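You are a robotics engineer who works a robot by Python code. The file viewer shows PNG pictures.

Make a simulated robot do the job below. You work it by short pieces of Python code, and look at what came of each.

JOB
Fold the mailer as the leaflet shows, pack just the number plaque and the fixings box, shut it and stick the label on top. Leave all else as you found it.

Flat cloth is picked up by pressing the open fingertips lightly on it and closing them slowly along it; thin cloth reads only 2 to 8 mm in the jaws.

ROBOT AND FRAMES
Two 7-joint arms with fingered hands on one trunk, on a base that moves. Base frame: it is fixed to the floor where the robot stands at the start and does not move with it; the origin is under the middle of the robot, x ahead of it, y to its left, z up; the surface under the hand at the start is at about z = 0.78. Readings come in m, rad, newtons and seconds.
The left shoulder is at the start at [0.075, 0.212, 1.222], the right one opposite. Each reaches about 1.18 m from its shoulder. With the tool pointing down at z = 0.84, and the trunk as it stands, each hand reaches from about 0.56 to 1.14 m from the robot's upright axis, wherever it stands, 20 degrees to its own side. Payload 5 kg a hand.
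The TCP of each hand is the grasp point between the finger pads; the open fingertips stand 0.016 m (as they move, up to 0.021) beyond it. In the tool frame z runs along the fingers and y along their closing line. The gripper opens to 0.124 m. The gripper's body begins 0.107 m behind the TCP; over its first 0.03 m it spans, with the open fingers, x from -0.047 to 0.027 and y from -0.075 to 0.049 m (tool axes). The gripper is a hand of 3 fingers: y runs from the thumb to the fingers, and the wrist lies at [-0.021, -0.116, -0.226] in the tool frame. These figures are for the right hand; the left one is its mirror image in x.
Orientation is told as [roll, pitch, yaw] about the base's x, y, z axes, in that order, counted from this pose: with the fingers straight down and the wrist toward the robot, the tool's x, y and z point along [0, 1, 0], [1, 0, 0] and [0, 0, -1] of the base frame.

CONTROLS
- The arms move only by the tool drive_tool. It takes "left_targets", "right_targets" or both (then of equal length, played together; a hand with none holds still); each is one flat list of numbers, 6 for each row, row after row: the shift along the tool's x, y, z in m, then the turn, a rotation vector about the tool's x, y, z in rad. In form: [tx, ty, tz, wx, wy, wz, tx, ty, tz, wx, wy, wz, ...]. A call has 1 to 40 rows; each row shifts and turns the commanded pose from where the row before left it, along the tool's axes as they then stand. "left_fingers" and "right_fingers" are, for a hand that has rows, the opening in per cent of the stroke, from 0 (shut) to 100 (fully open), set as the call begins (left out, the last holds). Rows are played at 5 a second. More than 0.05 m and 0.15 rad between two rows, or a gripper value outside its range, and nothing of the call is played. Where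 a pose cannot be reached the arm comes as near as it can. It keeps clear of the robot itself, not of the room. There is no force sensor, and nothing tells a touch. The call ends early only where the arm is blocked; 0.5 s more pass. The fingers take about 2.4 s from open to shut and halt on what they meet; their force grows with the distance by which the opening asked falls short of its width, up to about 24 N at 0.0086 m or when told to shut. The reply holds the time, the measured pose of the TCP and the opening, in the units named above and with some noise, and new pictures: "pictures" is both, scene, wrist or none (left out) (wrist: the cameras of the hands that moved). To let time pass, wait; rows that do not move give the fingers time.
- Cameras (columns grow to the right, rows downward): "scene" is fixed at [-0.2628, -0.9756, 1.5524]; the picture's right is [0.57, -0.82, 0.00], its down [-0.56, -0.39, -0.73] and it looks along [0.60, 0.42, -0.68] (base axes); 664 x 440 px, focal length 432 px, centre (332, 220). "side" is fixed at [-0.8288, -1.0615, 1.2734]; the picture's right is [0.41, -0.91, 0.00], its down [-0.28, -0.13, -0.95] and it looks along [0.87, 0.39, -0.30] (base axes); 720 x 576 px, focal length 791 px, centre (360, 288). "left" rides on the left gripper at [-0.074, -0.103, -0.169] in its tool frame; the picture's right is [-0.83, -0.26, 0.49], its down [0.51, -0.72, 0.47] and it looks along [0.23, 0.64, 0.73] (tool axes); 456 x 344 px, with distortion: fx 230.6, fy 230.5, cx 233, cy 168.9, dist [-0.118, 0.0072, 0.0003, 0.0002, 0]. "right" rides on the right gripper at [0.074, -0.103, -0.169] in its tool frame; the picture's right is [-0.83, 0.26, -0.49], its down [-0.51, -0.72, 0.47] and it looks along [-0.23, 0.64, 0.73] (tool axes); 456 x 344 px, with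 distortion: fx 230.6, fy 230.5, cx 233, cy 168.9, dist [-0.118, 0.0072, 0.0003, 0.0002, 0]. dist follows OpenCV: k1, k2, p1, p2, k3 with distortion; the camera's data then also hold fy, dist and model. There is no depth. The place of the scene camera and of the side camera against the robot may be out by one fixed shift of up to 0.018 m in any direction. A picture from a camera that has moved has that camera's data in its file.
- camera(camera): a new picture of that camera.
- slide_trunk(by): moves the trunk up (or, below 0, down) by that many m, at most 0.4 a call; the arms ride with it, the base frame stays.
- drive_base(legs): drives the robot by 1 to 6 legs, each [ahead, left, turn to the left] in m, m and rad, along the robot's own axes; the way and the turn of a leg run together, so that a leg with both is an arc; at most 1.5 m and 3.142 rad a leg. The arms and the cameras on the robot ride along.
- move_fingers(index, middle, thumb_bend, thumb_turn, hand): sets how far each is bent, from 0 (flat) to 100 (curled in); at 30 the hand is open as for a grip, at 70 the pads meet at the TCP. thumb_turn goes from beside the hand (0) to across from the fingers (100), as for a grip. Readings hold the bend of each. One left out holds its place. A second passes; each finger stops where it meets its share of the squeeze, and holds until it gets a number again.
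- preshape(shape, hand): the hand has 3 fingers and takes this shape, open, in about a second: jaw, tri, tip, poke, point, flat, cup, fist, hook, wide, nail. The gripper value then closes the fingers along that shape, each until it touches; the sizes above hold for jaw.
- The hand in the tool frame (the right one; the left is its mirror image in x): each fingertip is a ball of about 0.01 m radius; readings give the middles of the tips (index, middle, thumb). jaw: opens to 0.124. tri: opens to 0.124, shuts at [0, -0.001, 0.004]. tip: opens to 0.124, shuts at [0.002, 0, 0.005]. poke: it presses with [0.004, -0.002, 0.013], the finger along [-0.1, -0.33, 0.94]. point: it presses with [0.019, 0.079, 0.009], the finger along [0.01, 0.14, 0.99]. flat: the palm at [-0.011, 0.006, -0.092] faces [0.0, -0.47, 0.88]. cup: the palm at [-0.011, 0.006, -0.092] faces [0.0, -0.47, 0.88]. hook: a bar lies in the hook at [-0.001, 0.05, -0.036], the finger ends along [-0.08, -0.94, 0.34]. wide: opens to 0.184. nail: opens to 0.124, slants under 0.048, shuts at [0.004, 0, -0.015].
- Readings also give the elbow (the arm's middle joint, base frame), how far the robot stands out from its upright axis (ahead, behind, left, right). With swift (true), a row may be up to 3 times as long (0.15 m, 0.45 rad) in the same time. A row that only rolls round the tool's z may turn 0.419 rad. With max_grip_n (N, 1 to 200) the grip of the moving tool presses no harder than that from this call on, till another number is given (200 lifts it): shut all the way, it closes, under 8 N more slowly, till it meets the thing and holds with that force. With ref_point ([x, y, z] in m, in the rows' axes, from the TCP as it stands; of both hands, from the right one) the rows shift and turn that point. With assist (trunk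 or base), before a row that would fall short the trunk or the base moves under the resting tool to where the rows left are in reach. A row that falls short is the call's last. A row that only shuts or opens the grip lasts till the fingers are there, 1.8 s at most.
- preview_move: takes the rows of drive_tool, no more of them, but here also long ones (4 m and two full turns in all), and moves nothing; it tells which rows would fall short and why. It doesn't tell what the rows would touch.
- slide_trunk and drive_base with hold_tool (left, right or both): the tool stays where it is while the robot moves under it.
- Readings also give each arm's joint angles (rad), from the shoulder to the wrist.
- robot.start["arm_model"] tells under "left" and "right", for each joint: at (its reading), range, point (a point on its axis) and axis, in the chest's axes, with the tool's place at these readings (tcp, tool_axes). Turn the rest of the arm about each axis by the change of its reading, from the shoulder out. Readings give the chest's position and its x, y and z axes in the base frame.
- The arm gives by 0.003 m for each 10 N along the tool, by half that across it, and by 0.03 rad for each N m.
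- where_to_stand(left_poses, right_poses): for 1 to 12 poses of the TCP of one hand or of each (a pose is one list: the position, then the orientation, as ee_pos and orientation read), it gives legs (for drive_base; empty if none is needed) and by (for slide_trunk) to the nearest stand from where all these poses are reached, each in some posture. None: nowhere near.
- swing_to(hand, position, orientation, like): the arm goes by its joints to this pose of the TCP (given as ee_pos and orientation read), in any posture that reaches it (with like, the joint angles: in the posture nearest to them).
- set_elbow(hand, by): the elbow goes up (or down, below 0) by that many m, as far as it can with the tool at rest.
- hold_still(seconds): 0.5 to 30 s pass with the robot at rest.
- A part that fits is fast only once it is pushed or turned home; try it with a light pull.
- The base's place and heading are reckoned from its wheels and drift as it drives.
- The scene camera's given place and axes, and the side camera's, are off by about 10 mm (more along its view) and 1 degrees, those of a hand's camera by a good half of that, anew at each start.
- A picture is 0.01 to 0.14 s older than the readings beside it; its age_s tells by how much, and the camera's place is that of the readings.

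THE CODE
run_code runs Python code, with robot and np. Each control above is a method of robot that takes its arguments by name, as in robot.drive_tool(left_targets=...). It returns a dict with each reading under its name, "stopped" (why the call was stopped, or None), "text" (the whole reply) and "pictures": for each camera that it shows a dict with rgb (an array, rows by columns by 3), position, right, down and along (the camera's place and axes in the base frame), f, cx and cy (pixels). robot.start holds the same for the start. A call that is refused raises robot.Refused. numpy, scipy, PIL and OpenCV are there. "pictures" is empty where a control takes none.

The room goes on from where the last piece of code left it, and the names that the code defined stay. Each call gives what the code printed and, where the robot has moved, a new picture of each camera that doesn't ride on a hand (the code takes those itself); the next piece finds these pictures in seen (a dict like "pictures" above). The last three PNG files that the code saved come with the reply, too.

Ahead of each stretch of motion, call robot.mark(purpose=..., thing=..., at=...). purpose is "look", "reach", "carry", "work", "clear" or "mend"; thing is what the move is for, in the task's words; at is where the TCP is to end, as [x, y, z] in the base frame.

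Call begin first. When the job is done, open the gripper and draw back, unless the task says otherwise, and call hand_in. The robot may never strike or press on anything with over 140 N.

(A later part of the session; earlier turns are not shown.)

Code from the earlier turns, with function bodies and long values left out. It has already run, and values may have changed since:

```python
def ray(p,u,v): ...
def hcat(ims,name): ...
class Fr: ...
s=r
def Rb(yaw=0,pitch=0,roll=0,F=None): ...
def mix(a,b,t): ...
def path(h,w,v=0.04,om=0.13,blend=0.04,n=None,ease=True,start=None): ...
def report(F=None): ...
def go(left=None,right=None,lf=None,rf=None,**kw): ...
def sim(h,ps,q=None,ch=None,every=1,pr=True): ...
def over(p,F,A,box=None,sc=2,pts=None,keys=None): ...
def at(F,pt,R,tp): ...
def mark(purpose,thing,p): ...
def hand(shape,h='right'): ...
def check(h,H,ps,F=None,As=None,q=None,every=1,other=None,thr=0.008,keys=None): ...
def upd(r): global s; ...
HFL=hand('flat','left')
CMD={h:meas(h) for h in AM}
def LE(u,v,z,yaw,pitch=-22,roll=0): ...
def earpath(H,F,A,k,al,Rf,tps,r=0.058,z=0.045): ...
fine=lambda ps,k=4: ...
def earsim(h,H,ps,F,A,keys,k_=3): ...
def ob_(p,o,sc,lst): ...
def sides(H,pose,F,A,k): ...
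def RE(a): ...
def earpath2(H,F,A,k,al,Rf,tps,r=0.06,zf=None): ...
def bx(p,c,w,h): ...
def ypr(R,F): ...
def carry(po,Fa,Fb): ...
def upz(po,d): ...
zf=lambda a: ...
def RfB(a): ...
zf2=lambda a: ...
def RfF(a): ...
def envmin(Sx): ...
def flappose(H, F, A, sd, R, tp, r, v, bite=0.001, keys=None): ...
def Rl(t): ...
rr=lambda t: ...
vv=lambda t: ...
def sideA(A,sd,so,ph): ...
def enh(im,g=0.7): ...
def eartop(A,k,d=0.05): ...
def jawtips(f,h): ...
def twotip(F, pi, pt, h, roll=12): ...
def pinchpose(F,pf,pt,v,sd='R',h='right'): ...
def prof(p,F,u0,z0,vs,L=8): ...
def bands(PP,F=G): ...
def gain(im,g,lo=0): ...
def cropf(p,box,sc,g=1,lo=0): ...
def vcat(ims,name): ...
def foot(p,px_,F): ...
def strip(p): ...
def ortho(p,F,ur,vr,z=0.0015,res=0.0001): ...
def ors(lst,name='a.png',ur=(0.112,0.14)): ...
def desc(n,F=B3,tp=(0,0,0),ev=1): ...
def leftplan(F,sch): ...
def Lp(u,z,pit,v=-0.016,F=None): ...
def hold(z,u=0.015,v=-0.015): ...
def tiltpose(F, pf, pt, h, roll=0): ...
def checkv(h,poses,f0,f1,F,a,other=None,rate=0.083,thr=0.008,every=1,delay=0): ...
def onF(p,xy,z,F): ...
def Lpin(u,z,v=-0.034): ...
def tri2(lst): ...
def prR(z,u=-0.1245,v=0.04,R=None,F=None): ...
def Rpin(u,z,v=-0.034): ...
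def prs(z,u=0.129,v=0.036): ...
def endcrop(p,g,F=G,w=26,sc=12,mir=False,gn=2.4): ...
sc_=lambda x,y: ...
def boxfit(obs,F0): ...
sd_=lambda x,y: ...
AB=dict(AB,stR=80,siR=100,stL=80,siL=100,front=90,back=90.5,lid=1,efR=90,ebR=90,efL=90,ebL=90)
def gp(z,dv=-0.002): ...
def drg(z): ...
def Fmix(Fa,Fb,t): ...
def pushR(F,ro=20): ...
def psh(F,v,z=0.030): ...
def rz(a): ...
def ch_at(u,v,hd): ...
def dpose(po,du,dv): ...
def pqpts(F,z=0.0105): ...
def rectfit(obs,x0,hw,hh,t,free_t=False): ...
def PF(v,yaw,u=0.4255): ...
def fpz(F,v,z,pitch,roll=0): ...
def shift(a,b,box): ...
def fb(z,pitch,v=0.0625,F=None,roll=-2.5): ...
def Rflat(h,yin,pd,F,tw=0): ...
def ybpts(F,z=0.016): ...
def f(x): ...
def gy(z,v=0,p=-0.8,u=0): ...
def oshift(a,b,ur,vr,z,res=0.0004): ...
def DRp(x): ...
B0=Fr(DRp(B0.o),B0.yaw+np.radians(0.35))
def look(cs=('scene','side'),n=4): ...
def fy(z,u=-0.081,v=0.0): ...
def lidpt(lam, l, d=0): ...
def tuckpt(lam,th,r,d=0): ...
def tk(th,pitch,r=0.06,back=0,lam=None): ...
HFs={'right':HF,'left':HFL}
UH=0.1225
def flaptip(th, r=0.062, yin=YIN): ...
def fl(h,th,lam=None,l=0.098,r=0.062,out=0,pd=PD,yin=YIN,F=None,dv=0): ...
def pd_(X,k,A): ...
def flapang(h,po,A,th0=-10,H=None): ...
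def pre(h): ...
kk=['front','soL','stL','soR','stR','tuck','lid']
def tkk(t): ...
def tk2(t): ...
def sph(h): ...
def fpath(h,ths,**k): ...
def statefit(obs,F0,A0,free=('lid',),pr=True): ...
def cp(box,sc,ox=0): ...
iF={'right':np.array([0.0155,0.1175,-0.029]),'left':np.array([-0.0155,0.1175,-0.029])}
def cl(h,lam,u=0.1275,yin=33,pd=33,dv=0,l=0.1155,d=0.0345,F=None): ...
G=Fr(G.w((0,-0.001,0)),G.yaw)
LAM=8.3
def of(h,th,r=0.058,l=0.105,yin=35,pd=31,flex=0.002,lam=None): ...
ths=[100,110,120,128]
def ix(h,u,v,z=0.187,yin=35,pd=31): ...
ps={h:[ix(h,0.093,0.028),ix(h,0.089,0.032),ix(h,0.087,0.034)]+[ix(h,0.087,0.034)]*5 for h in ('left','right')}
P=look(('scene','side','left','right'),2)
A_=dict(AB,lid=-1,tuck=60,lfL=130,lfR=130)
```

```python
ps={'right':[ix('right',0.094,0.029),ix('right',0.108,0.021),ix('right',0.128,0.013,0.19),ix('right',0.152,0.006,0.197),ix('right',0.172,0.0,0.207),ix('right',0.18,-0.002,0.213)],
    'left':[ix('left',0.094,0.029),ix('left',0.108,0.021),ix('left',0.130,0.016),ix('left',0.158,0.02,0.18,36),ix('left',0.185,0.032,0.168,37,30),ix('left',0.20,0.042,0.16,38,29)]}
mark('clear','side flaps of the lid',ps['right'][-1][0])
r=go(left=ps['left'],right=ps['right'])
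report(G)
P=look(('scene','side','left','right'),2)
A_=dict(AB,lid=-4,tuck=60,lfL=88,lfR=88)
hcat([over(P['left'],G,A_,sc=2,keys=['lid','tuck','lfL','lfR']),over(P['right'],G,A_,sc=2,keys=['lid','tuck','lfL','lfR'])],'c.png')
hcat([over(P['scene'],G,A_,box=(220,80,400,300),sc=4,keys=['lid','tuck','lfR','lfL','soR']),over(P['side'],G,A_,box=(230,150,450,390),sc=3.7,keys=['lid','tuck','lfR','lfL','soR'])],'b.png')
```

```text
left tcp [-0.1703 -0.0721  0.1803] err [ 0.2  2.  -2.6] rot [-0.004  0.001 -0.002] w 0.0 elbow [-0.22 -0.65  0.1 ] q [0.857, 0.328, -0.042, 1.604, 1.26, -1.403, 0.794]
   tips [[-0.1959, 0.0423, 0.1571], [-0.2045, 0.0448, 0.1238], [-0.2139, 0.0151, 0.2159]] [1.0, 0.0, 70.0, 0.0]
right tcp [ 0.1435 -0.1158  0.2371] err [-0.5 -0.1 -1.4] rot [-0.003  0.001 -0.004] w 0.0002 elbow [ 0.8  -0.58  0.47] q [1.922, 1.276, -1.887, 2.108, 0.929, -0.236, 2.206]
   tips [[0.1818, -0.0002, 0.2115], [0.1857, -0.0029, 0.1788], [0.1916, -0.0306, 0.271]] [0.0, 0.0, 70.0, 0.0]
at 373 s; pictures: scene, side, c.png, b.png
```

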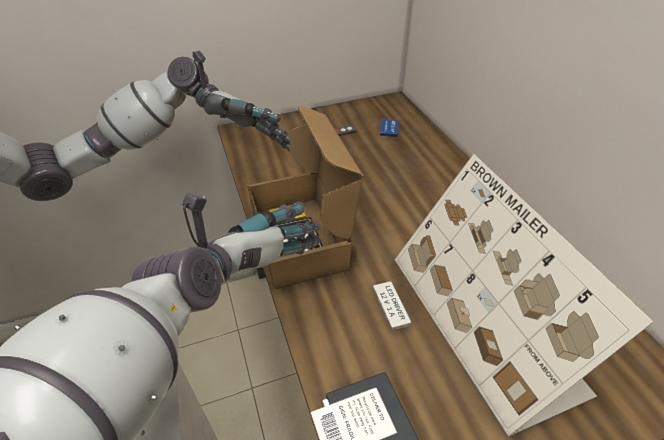

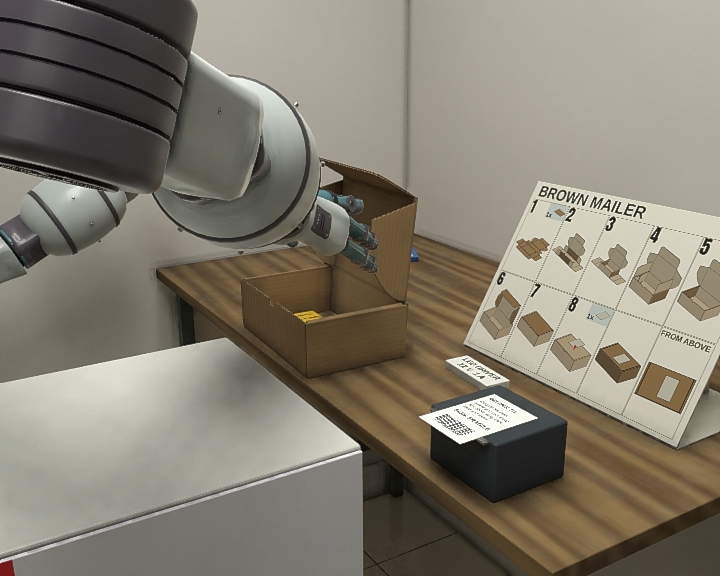

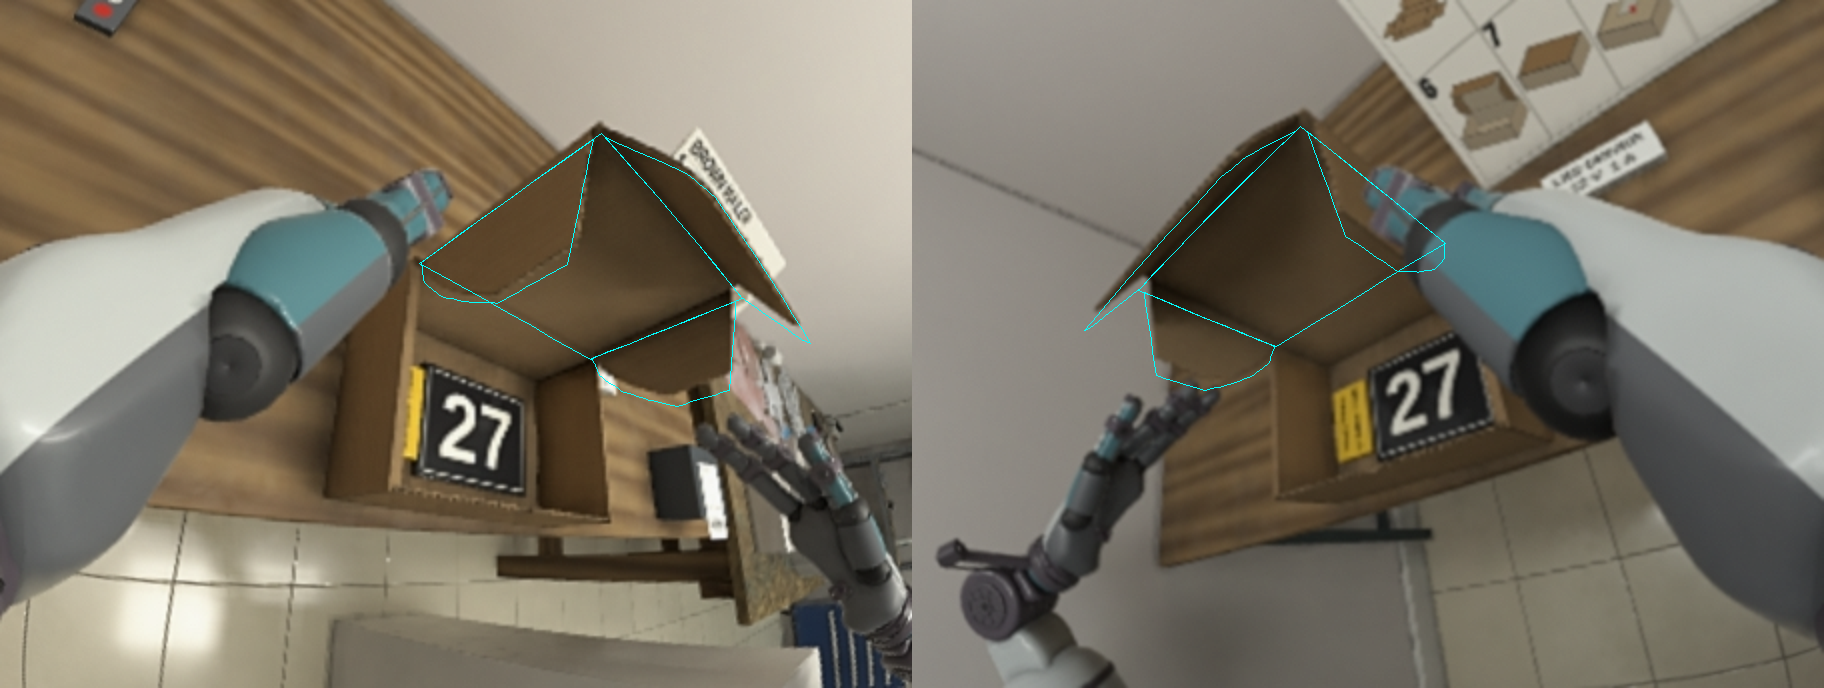

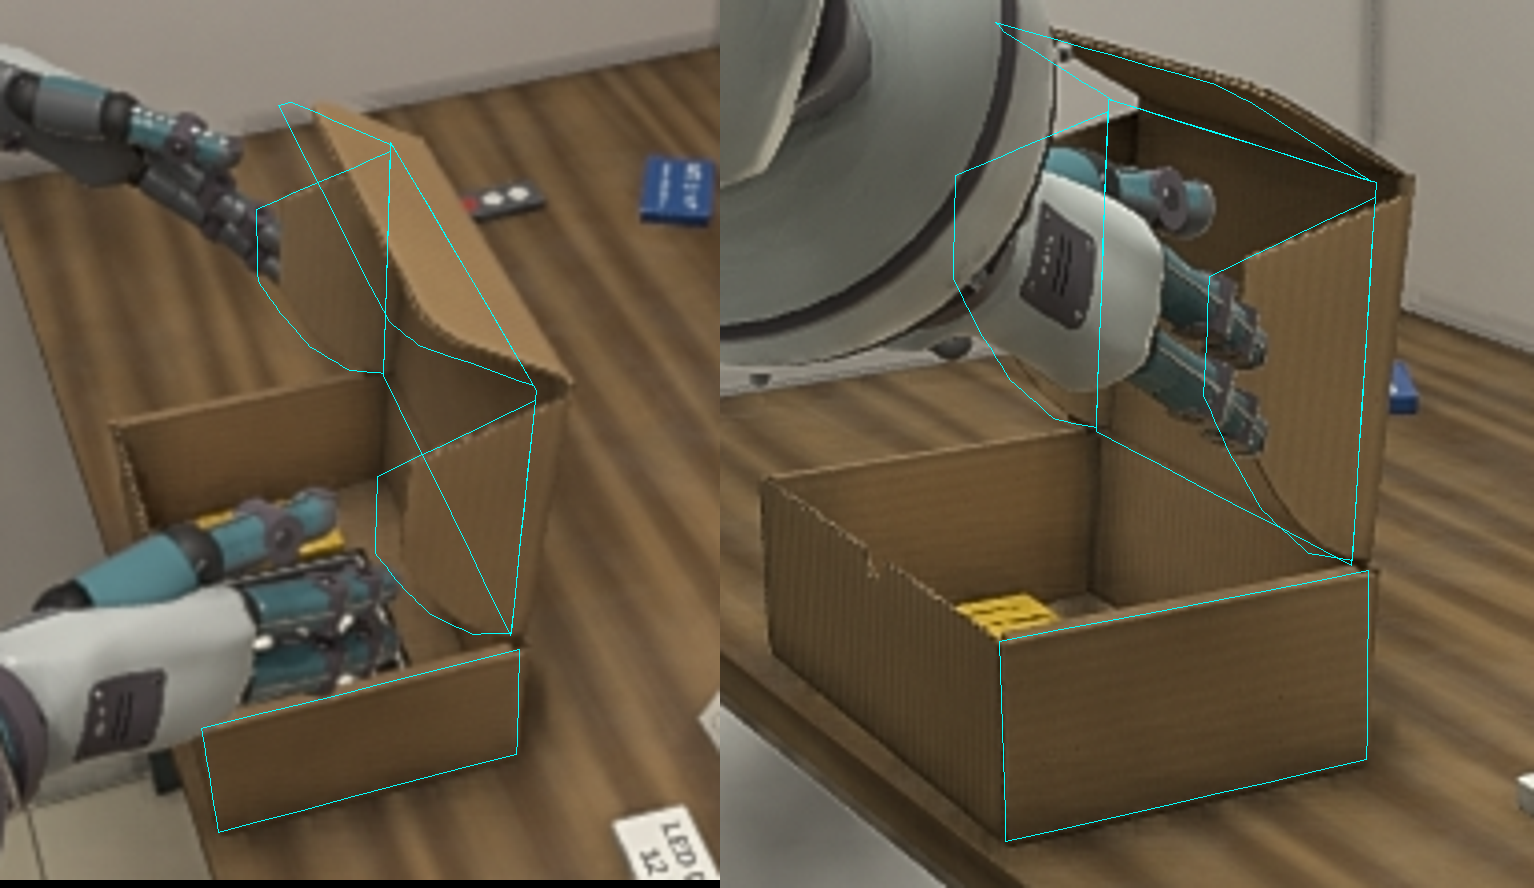

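```python
P=look(('scene','side','left','right'),6)
hcat([cropf(P['scene'],(240,95,380,295),5,1.5),cropf(P['side'],(240,150,440,385),4.3,1.6)],'b.png')
hcat([cropf(P['left'],(190,50,410,270),4.3,1.8),cropf(P['right'],(80,45,280,265),4.3,1.8)],'c.png')
```

```text
at 373 s; pictures: b.png, c.png
```

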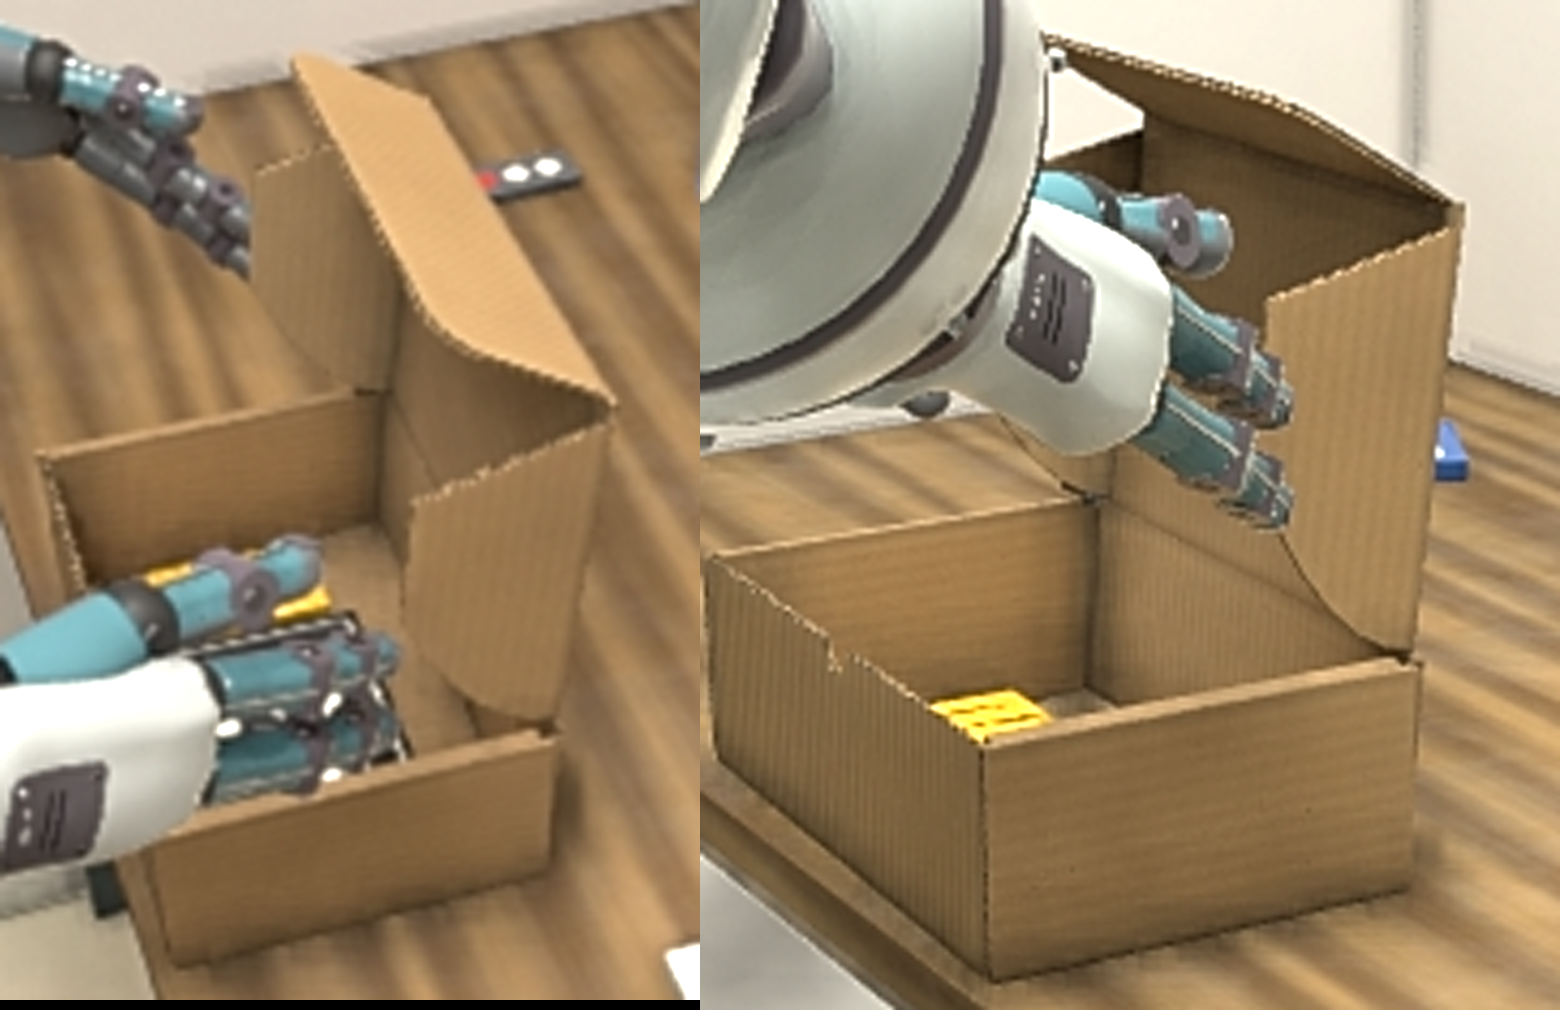

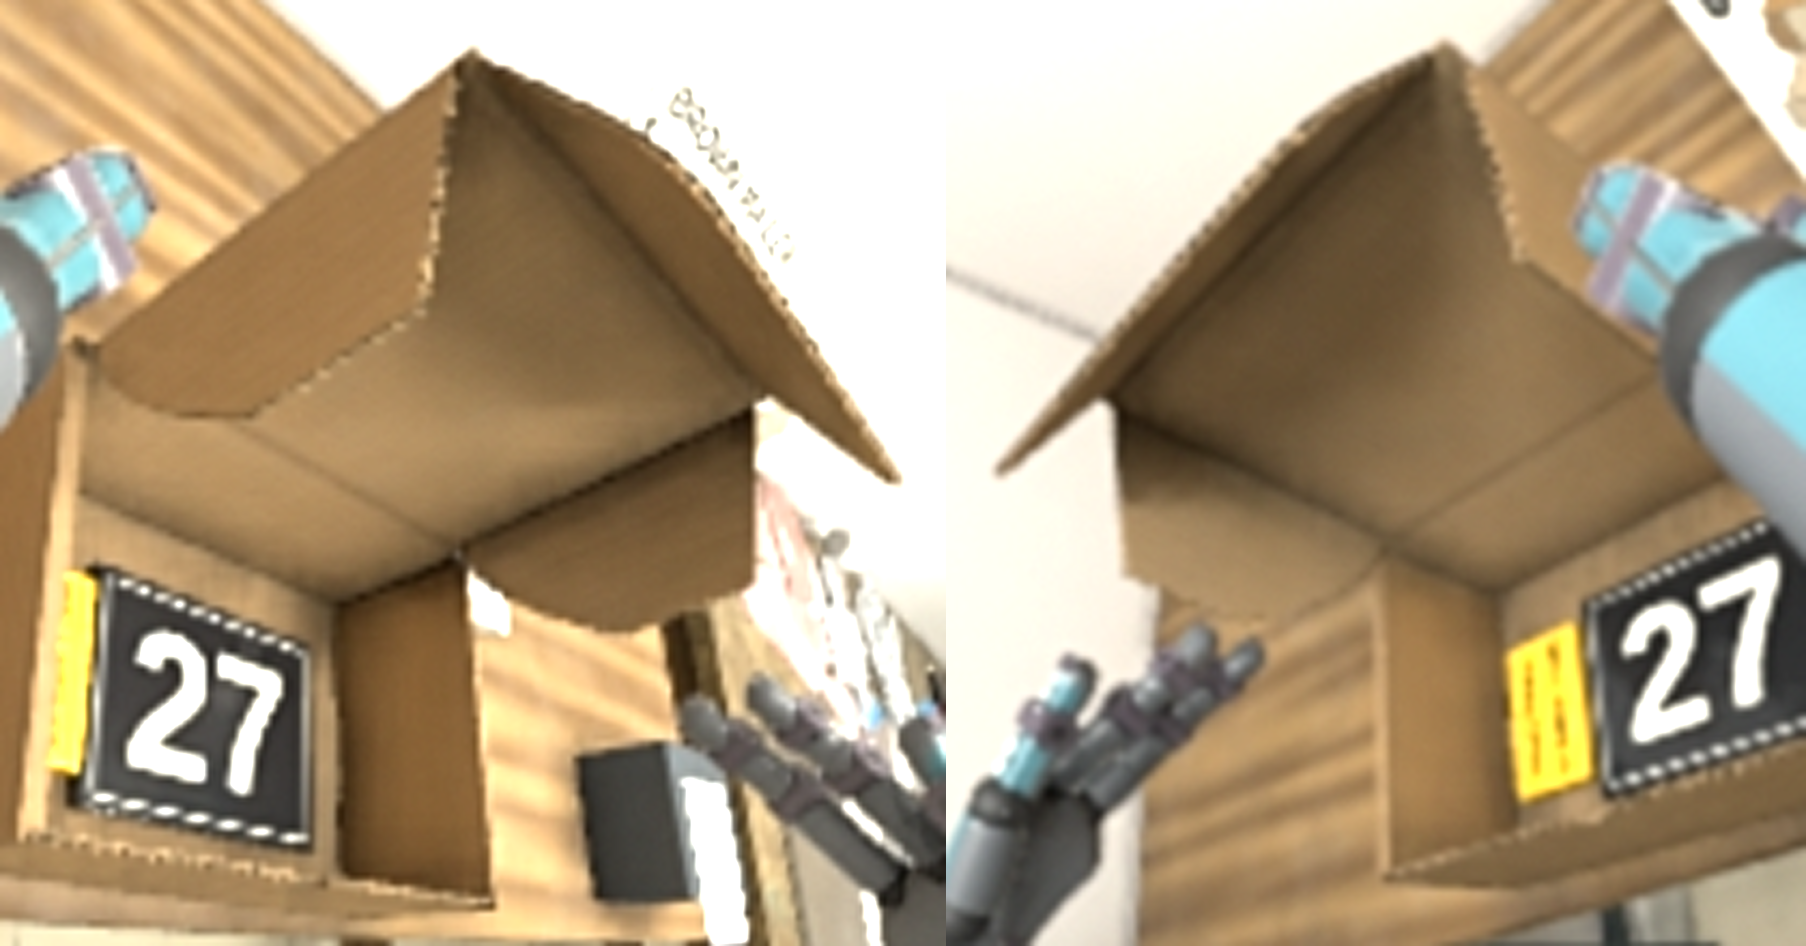

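```python
sn=cp((240,95),5); sd=cp((240,150),4.3,700); lc=cp((190,50),4.3); rc=cp((80,45),4.3,946)
def T3(*o):
    A=np.zeros((3,3)); b=np.zeros(3)
    for p,q in o:
        d=np.array(ray(p,*q)); d=d[1] if d.ndim==2 else d; d=d/np.linalg.norm(d); c=np.array(p['position']); M=np.eye(3)-np.outer(d,d); A+=M; b+=M@c
    return G.l(np.linalg.solve(A,b))
print('R hinge',T3((P['scene'],sn(612,420)),(P['left'],lc(755,412)),(P['right'],rc(1466,68)),(P['side'],sd(1458,222))).round(4))
print('R free ',T3((P['scene'],sn(412,500)),(P['left'],lc(755,578)),(P['right'],rc(1520,258)),(P['side'],sd(1268,300))).round(4))
print('L hinge',T3((P['left'],lc(460,70)),(P['right'],rc(1114,405))).round(4))
print('L free ',T3((P['left'],lc(425,310)),(P['right'],rc(1123,575))).round(4), T3((P['left'],lc(425,310)),(P['right'],rc(1123,575)),(P['scene'],sn(255,175))).round(4))
print('R wall front in',T3((P['left'],lc(488,885)),(P['scene'],sn(150,835))).round(4))
print('L wall front in',T3((P['left'],lc(42,838)),(P['right'],rc(1393,876))).round(4), 'L wall back in',T3((P['left'],lc(82,365)),(P['right'],rc(1386,560))).round(4))
obs=[(P['side'],'box',(-1,-1,1),sd(704,558)),(P['side'],'box',(-1,-1,0),sd(716,760)),(P['side'],'box',(1,-1,1),sd(986,747)),(P['side'],'box',(1,-1,0),sd(992,982)),(P['side'],'box',(1,1,1),sd(1413,668)),(P['side'],'box',(1,1,0),sd(1408,888)),
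(P['scene'],'box',(-1,-1,1),sn(38,457)),(P['scene'],'box',(1,-1,0),sn(172,965)),(P['scene'],'box',(1,1,0),sn(548,872)),
(P['scene'],'tuck',(0.118,0.343),sn(612,400)),(P['scene'],'tuck',(-0.118,0.343),sn(428,100)),(P['side'],'lid',(0.122,0.343),sd(1462,205)),
(P['side'],'lid',(0.122,0.175),sd(1412,655)),(P['scene'],'lid',(0.122,0.175),sn(553,718)),(P['scene'],'lid',(-0.122,0.175),sn(385,388)),
(P['scene'],'lfR',(0.202,0.308),sn(412,500)),(P['side'],'lfR',(0.202,0.308),sd(1268,300)),(P['scene'],'lfL',(-0.202,0.308),sn(255,175)),
(P['left'],'lfR',(0.202,0.308),lc(755,578)),(P['right'],'lfL',(-0.202,0.308),rc(1123,575)),(P['left'],'lfL',(-0.202,0.308),lc(425,310)),(P['right'],'lfR',(0.202,0.308),rc(1520,258)),
(P['left'],'tuck',(0.114,0.42),lc(900,482)),(P['right'],'tuck',(-0.114,0.42),rc(996,474))]
G2,A2=statefit(obs,G,dict(AB,lid=-5,tuck=60,lfL=88,lfR=88),('back','lid','lfL','lfR','tuck'))
```

```text
R hinge [0.1234 0.1118 0.2507]
R free  [0.1234 0.0335 0.2331]
L hinge [-0.1161  0.1123  0.2505]
L free  [-0.1207  0.0311  0.2335] [-0.1211  0.0309  0.2338]
R wall front in [ 0.1294 -0.0822  0.0892]
L wall front in [-0.1217 -0.0862  0.0913] L wall back in [-0.123   0.0833  0.0893]
[ 1.25000e-01 -8.57000e-02 -1.72350e+00  8.71071e+01 -5.21660e+00
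  9.26329e+01  8.65861e+01  6.59424e+01] ('back', 'lid', 'lfL', 'lfR', 'tuck') 
 [[-0.5, 0.3], [-0.7, -0.3], [-0.3, 1.7], [-0.1, 0.9], [0.1, 0.6], [0.8, 0.3], [0.2, -1.0], [1.1, 0.7], [0.5, -0.5], [0.5, -0.5], [0.3, 0.4], [0.2, 1.5], [-1.9, -0.1], [-0.1, -0.8], [1.0, 0.8], [1.1, 0.5], [0.7, 0.8], [0.6, 0.5], [0.5, 1.1], [1.0, 0.4], [0.2, -1.8], [-0.9, 1.2], [0.1, 0.1], [-2.0, 3.6]]
at 373 s; pictures: none, as the robot has not moved
```

```python
G=Fr(B0.w((0.1265,-0.086,0)),B0.yaw+np.radians(-1.8)); AB.update(back=87.3,lid=-5.2,lfL=88,lfR=88,tuck=64)
HKL=hand(1.0,'left').copy(); HKL[20:30]=HFL[20:30]
mK=np.array([0.016,0.072,0.005])
def bs(u,v,z=0.072,yin=42,pd=27): return at(G,(u,v,z),Rflat('left',yin,pd,G),mK)
wl=[bs(-0.175,0.075,0.10,40,28),bs(-0.16,0.115,0.078),bs(-0.085,0.110)]
pl=path('left',wl,v=0.02,om=0.1,blend=0.02); print(len(pl))
check('left',HKL,[CMD['left']]+pl,G,AB,thr=0.02,every=2)
UR=-0.062
def fmid(f): a,b,c=jawtips(f,'right'); return (a+b)/2
def rp(lam,l,gap,pitch,f=1.0,u=None,roll=0,F=None):
    v,z=lidpt(lam,l,-(0.0115+gap)); F=F or G
    return at(F,(UR if u is None else u,v,z),Rb(0,pitch,roll,F),fmid(f))
H100=hand(1.0,'right')
e0=rp(-8,0.148,0.016,-4)
wr=[(G.w((0.17,-0.06,0.30)),mix(CMD['right'],e0,0.3)[1]),(G.w((0.10,0.03,0.335)),mix(CMD['right'],e0,0.7)[1]),(G.w((0.0,0.058,0.31)),mix(CMD['right'],e0,0.97)[1]),e0]
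pr_=path('right',wr,v=0.04,om=0.14,blend=0.04); print(len(pr_))
check('right',H100,[CMD['right']]+pr_,G,AB,thr=0.02)
qR=sim('right',pr_,pr=False)
ls=[0,10,20,30,40,50]
check('right',H100,[rp(l,0.148,0,-4+l*0.14) for l in ls],G,[dict(AB,back=90,lid=l) for l in ls],q=qR,thr=0.02)
```

```text
12
0  m0.60 q [ 0.9  0.3 -0.   1.6  1.3 -1.4  0.8] el [-0.22 -0.65  0.11] {}
2  m0.62 q [ 0.9  0.3 -0.1  1.5  1.3 -1.4  0.7] el [-0.22 -0.63  0.11] {}
4  m0.64 q [ 1.   0.3 -0.1  1.4  1.3 -1.4  0.6] el [-0.21 -0.6   0.13] {}
6  m0.66 q [ 1.   0.3 -0.1  1.2  1.3 -1.3  0.5] el [-0.2  -0.57  0.15] {}
8  m0.61 q [ 1.1  0.2 -0.1  1.1  1.3 -1.3  0.5] el [-0.18 -0.55  0.16] {'back': (16, 9, 'out'), 'ebL': (16, 9, 'out'), 'soL': (18, 9, 'out')}
10  m0.58 q [ 1.1  0.2 -0.1  1.1  1.3 -1.3  0.5] el [-0.16 -0.55  0.15] {'back': (8, 9, 'out'), 'lid': (9, 15, 'out'), 'ebL': (18, 7, 'in'), 'lfL': (10, 15, 'out')}
12  m0.56 q [ 1.1  0.2 -0.1  1.1  1.2 -1.3  0.5] el [-0.15 -0.55  0.15] {'back': (6, 9, 'out'), 'lid': (0, 13, 'out'), 'ebL': (17, 2, 'out'), 'lfL': (2, 13, 'out'), 'soL': (18, 2, 'out')}
13
0  m0.40 q [ 1.9  1.3 -1.9  2.1  1.  -0.2  2.2] el [ 0.8  -0.58  0.48] {}
1  m0.42 q [ 2.1  1.3 -2.   2.1  1.1 -0.3  2. ] el [ 0.8  -0.57  0.5 ] {}
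2  m0.46 q [ 2.3  1.2 -2.1  2.1  1.3 -0.4  1.8] el [ 0.79 -0.56  0.53] {}
3  m0.45 q [ 2.3  1.2 -2.1  2.   1.4 -0.5  1.6] el [ 0.78 -0.55  0.56] {}
4  m0.46 q [ 2.4  1.1 -2.1  1.9  1.5 -0.6  1.6] el [ 0.76 -0.52  0.58] {}
5  m0.46 q [ 2.4  1.  -2.1  1.9  1.5 -0.7  1.5] el [ 0.72 -0.49  0.6 ] {'tuck': (11, 19, 'out')}
6  m0.46 q [ 2.4  0.9 -2.1  1.8  1.5 -0.8  1.5] el [ 0.69 -0.46  0.62] {'tuck': (11, 19, 'out')}
7  m0.45 q [ 2.4  0.8 -2.1  1.7  1.5 -0.8  1.4] el [ 0.65 -0.44  0.64] {'tuck': (18, 9, 'out')}
8  m0.44 q [ 2.4  0.7 -2.1  1.7  1.5 -0.9  1.4] el [ 0.6  -0.41  0.66] {}
9  m0.43 q [ 2.4  0.5 -2.1  1.6  1.4 -1.   1.4] el [ 0.54 -0.39  0.67] {}
10  m0.42 q [ 2.4  0.4 -2.1  1.5  1.4 -1.   1.4] el [ 0.5  -0.37  0.67] {}
11  m0.41 q [ 2.4  0.4 -2.2  1.5  1.4 -1.   1.4] el [ 0.46 -0.36  0.65] {'lid': (7, 9, 'out'), 'tuck': (7, 19, 'out')}
12  m0.40 q [ 2.3  0.3 -2.2  1.4  1.4 -1.   1.4] el [ 0.44 -0.35  0.64] {'lid': (4, 17, 'out'), 'tuck': (4, 16, 'out')}
13  m0.40 q [ 2.3  0.3 -2.2  1.4  1.4 -1.   1.4] el [ 0.42 -0.35  0.63] {'lid': (1, 15, 'out'), 'tuck': (1, 15, 'out')}
0  m0.39 q [ 2.4  0.3 -2.2  1.5  1.3 -1.   1.5] el [ 0.44 -0.36  0.65] {'lid': (-6, 16, 'out'), 'tuck': (-4, 15, 'out')}
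1  m0.38 q [ 2.4  0.3 -2.2  1.6  1.3 -1.   1.6] el [ 0.44 -0.36  0.66] {'lid': (-3, 16, 'out'), 'tuck': (-1, 16, 'out')}
2  m0.36 q [ 2.4  0.3 -2.2  1.7  1.2 -1.   1.7] el [ 0.45 -0.36  0.67] {'lid': (-2, 19, 'out'), 'tuck': (2, 16, 'out')}
3  m0.35 q [ 2.4  0.3 -2.2  1.8  1.2 -1.   1.8] el [ 0.45 -0.36  0.67] {'lid': (-2, 19, 'out'), 'tuck': (4, 16, 'out')}
4  m0.34 q [ 2.4  0.3 -2.2  1.8  1.1 -1.1  1.9] el [ 0.44 -0.36  0.67] {'lid': (-2, 19, 'out'), 'tuck': (7, 16, 'out')}
5  m0.32 q [ 2.4  0.3 -2.2  1.9  1.  -1.1  2. ] el [ 0.44 -0.36  0.66] {'lid': (-2, 9, 'out'), 'tuck': (9, 17, 'in')}
at 373 s; pictures: none, as the robot has not moved
```

```python
e0=rp(-8,0.150,0.014,-10)
wr=[(G.w((0.175,-0.06,0.315)),mix(CMD['right'],e0,0.3)[1]),(G.w((0.11,0.035,0.35)),mix(CMD['right'],e0,0.7)[1]),(G.w((0.0,0.064,0.325)),mix(CMD['right'],e0,0.97)[1]),e0]
pr_=path('right',wr,v=0.042,om=0.14,blend=0.04)
wl=[bs(-0.175,0.075,0.10,40,28),bs(-0.16,0.116,0.078),bs(-0.12,0.117)]
pl=path('left',wl,n=len(pr_),blend=0.02)
mark('reach','lid of the mailer',e0[0])
r=robot.preshape(shape='jaw',hand='right'); upd(r)
r=robot.move_fingers(index=30,middle=30,hand='left'); upd(r)
print(s['left_bend'],s['right_bend'])
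r=go(left=pl,right=pr_,rf=100)
report(G)
P=look(('scene','side','left','right'),2)
hcat([over(P['left'],G,AB,sc=2,keys=['lid','tuck','lfL','lfR']),over(P['right'],G,AB,sc=2,keys=['lid','tuck','lfL','lfR'])],'c.png')
hcat([over(P['scene'],G,AB,box=(220,60,420,300),sc=3.6,keys=['lid','tuck','lfR','lfL','soR']),over(P['side'],G,AB,box=(230,120,470,390),sc=3.3,keys=['lid','tuck','lfR','lfL','soR'])],'b.png')
```

```text
[20.0, 22.0, 74.0, 12.0] [30.0, 30.0, 30.0, 97.0]
left tcp [-0.1194  0.0577  0.107 ] err [ 1.8  1.9 -6.5] rot [-0.     0.004  0.004] w 0.061 elbow [-0.16 -0.55  0.16] q [1.098, 0.178, -0.126, 1.051, 1.255, -1.285, 0.463]
   tips [[-0.1099, 0.1224, 0.0899], [-0.1181, 0.1183, 0.0656], [-0.1587, 0.1457, 0.143]] [32.0, 30.0, 34.0, 18.0]
right tcp [-0.0653  0.0637  0.2486] err [ 0.2 -0.3 -1.7] rot [-0.001 -0.002 -0.   ] w 0.1229 elbow [ 0.43 -0.34  0.61] q [2.253, 0.295, -2.051, 1.321, 1.47, -1.073, 1.248]
   tips [[-0.0739, 0.1322, 0.2327], [-0.0506, 0.1344, 0.2308], [-0.0657, -0.0075, 0.2591]] [30.0, 30.0, 30.0, 97.0]
at 379 s; pictures: scene, side, c.png, b.png
```

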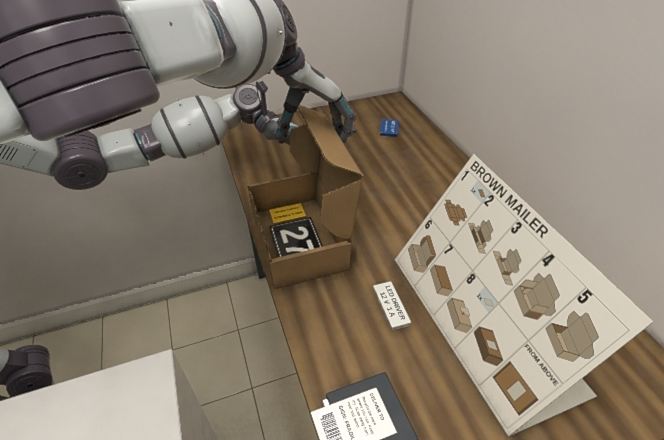

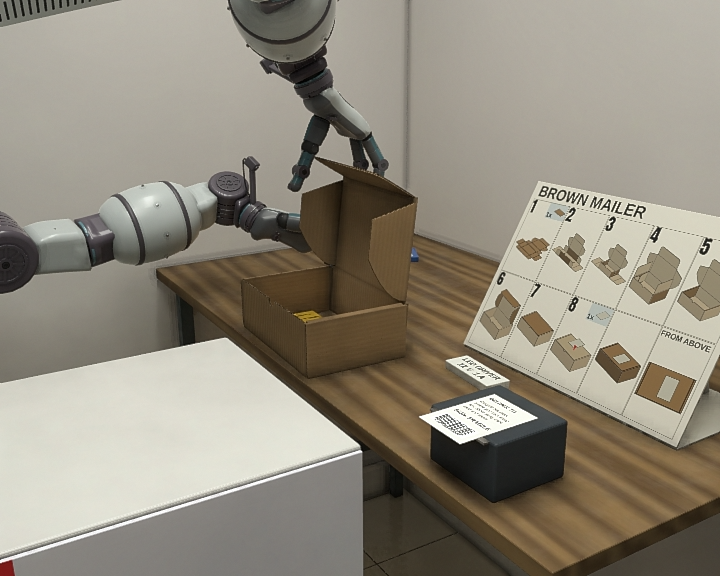

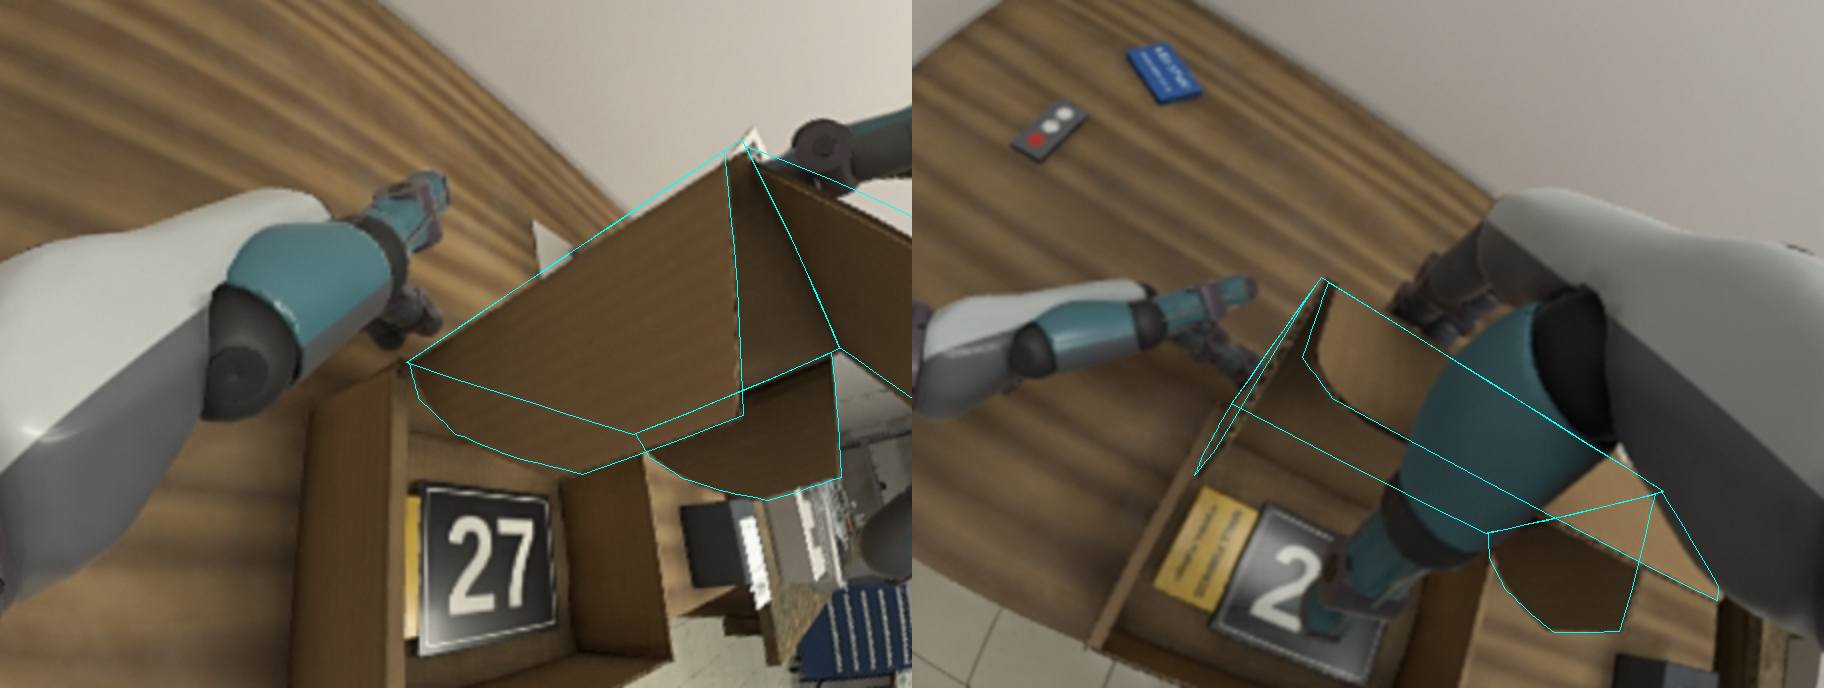

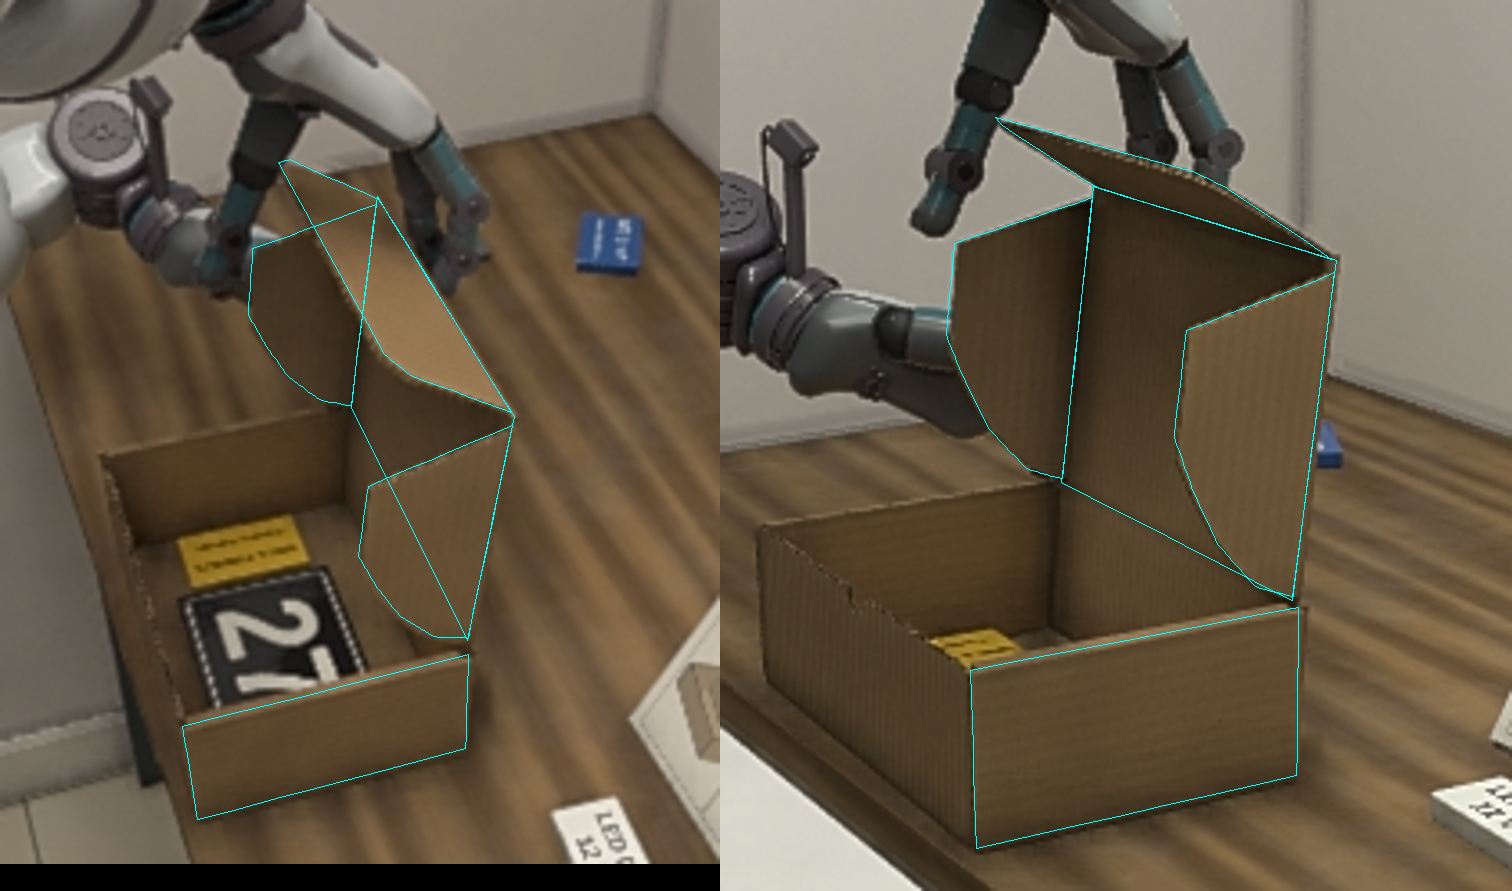

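```python
def pit(l): return -10+(l+8)*13/58
pr_=[rp(l,0.150,0,pit(l)) for l in (-10,-6,0,7,14,21,27,32,35)]
pl=path('left',[bs(-0.085,0.108,0.078)],n=len(pr_))
mark('work','lid of the mailer',rp(90,0.15,0,30)[0])
r=go(left=pl,right=pr_)
report(G)
P=look(('scene','side','left','right'),2)
A_=dict(AB,back=90,lid=35)
hcat([over(P['left'],G,A_,sc=2,keys=['lid','tuck','lfL','lfR']),over(P['right'],G,A_,sc=2,keys=['lid','tuck','lfL','lfR'])],'c.png')
hcat([over(P['scene'],G,A_,box=(200,90,380,300),sc=4,keys=['lid','tuck','lfR','lfL','soR']),over(P['side'],G,A_,box=(210,150,450,390),sc=3.6,keys=['lid','tuck','lfR','lfL','soR'])],'b.png')
```

```text
left tcp [-0.0845  0.0502  0.1177] err [ 1.7  3.3 -1.8] rot [-0.     0.004  0.004] w 0.061 elbow [-0.18 -0.55  0.16] q [1.08, 0.229, -0.276, 1.136, 1.337, -1.192, 0.557]
   tips [[-0.0751, 0.1148, 0.1006], [-0.0832, 0.1107, 0.0763], [-0.1238, 0.1381, 0.1537]] [32.0, 30.0, 34.0, 18.0]
right tcp [-0.0666 -0.0595  0.2225] err [-1.1  1.1 -0.4] rot [-0.003  0.002 -0.001] w 0.1214 elbow [ 0.46 -0.36  0.65] q [2.342, 0.351, -2.145, 1.799, 1.121, -1.107, 1.78]
   tips [[-0.0753, 0.0106, 0.2183], [-0.052, 0.0131, 0.2166], [-0.067, -0.1316, 0.221]] [31.0, 30.0, 30.0, 97.0]
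at 382 s; pictures: scene, side, c.png, b.png
```

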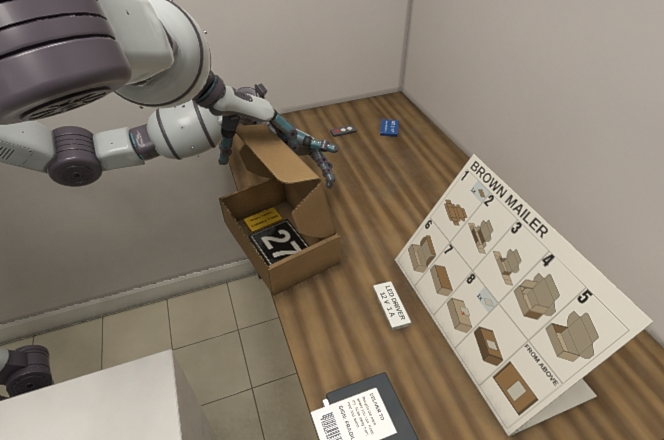

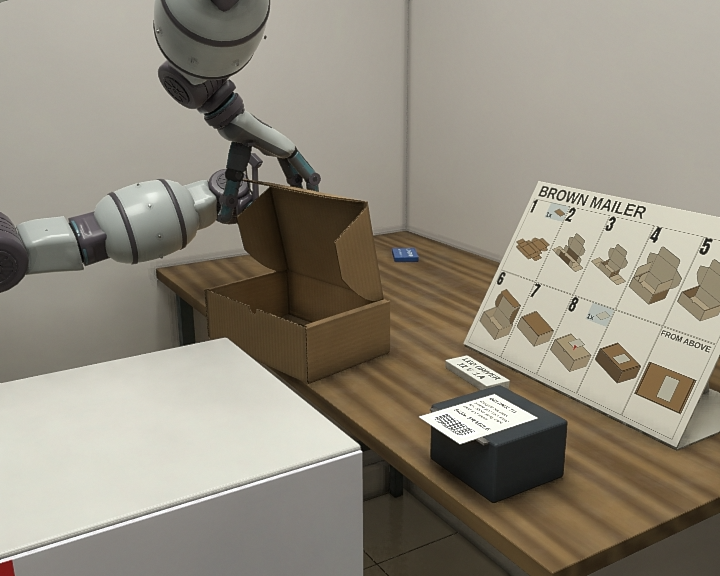

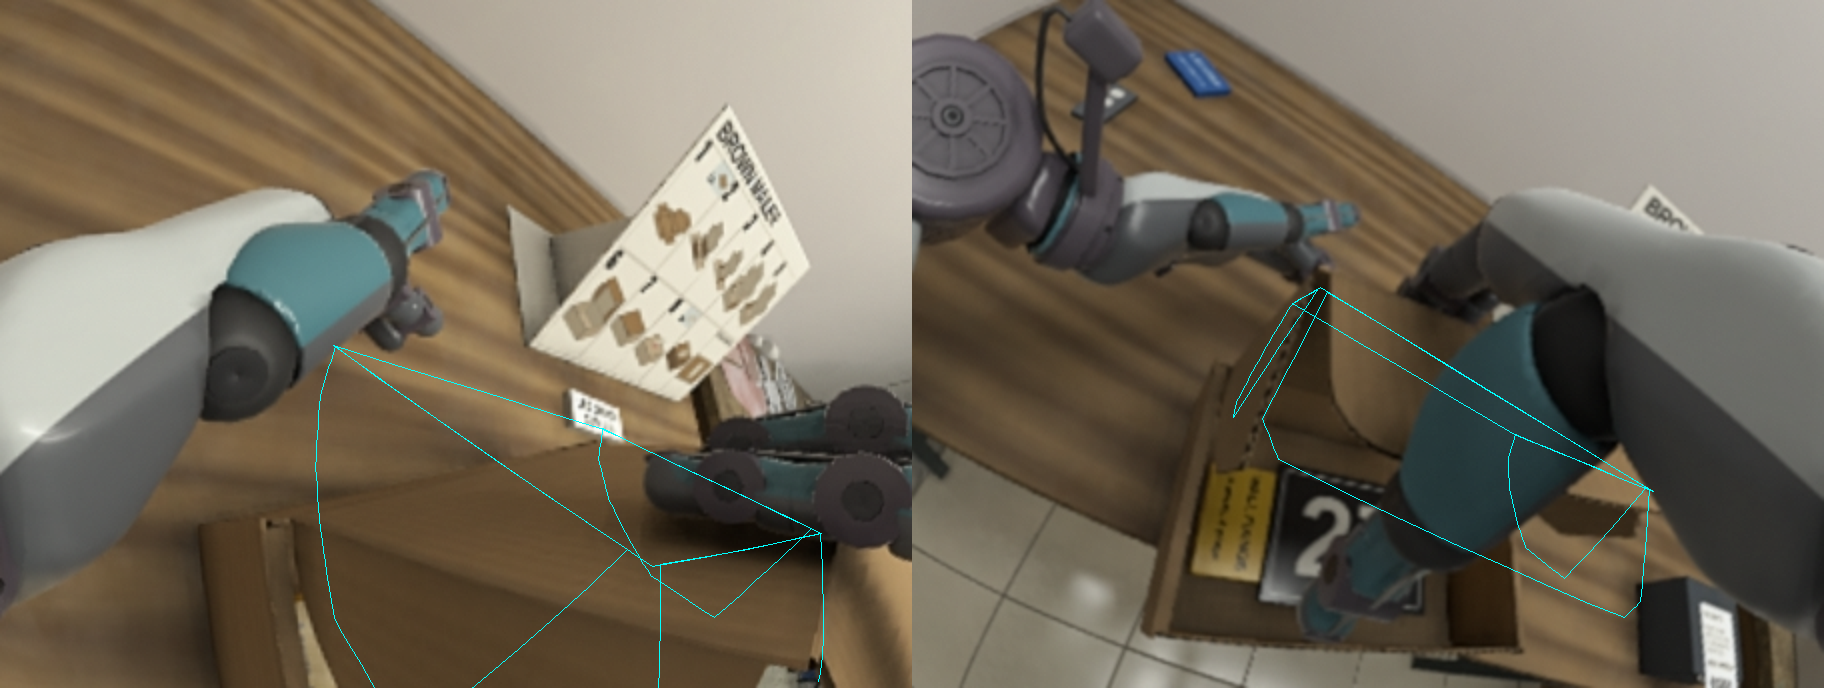

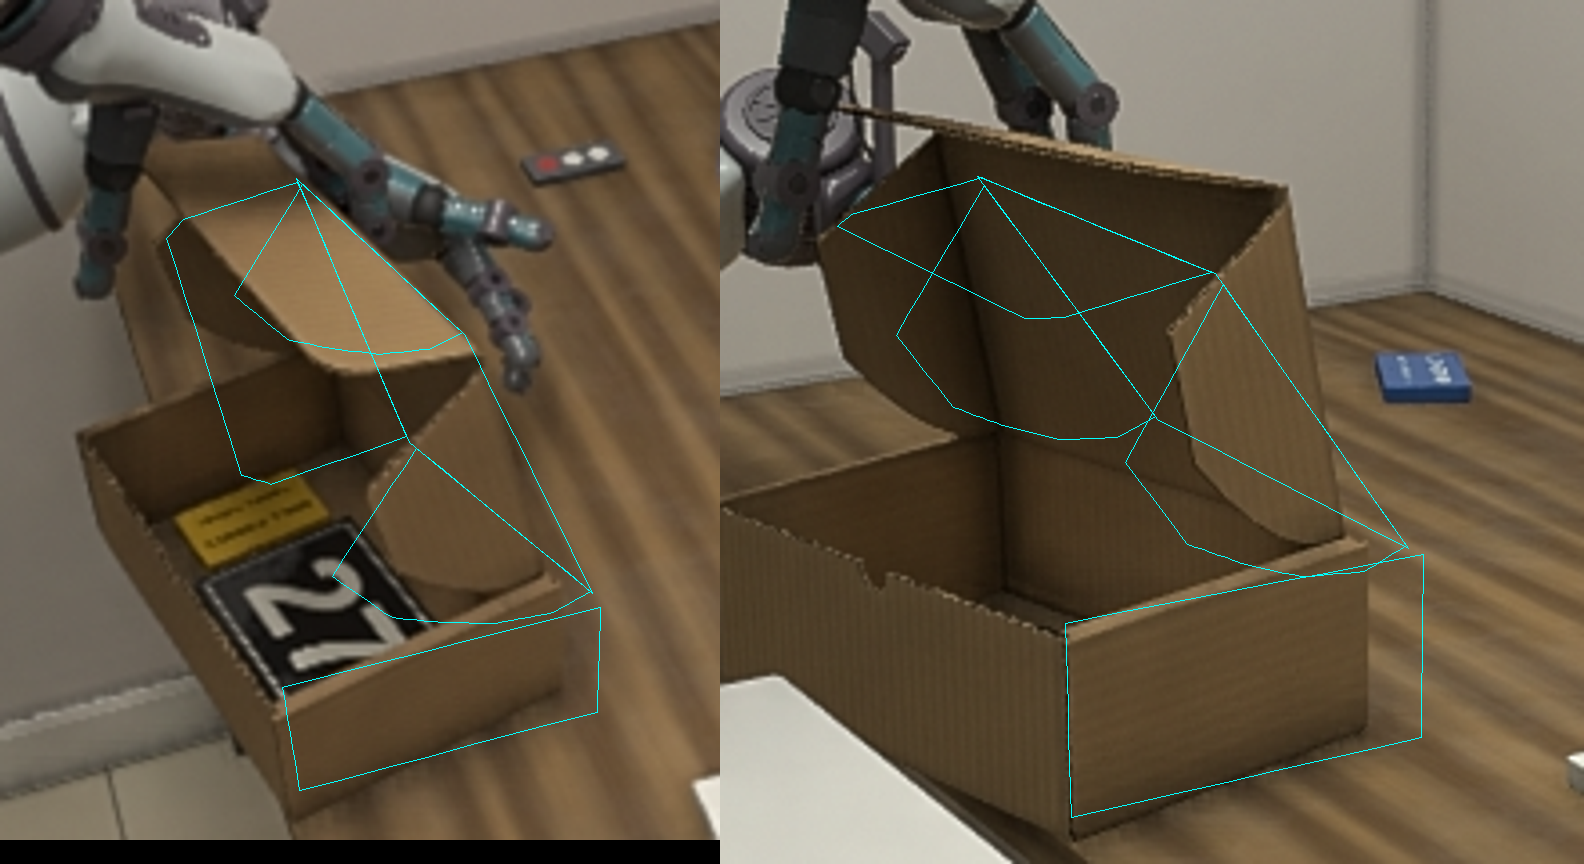

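```python
P=look(('scene','side','left','right'),6)
hcat([cropf(P['scene'],(205,110,365,305),5,1.5),cropf(P['side'],(195,165,405,390),4.4,1.8)],'b.png')
```

```text
at 382 s; pictures: b.png
```

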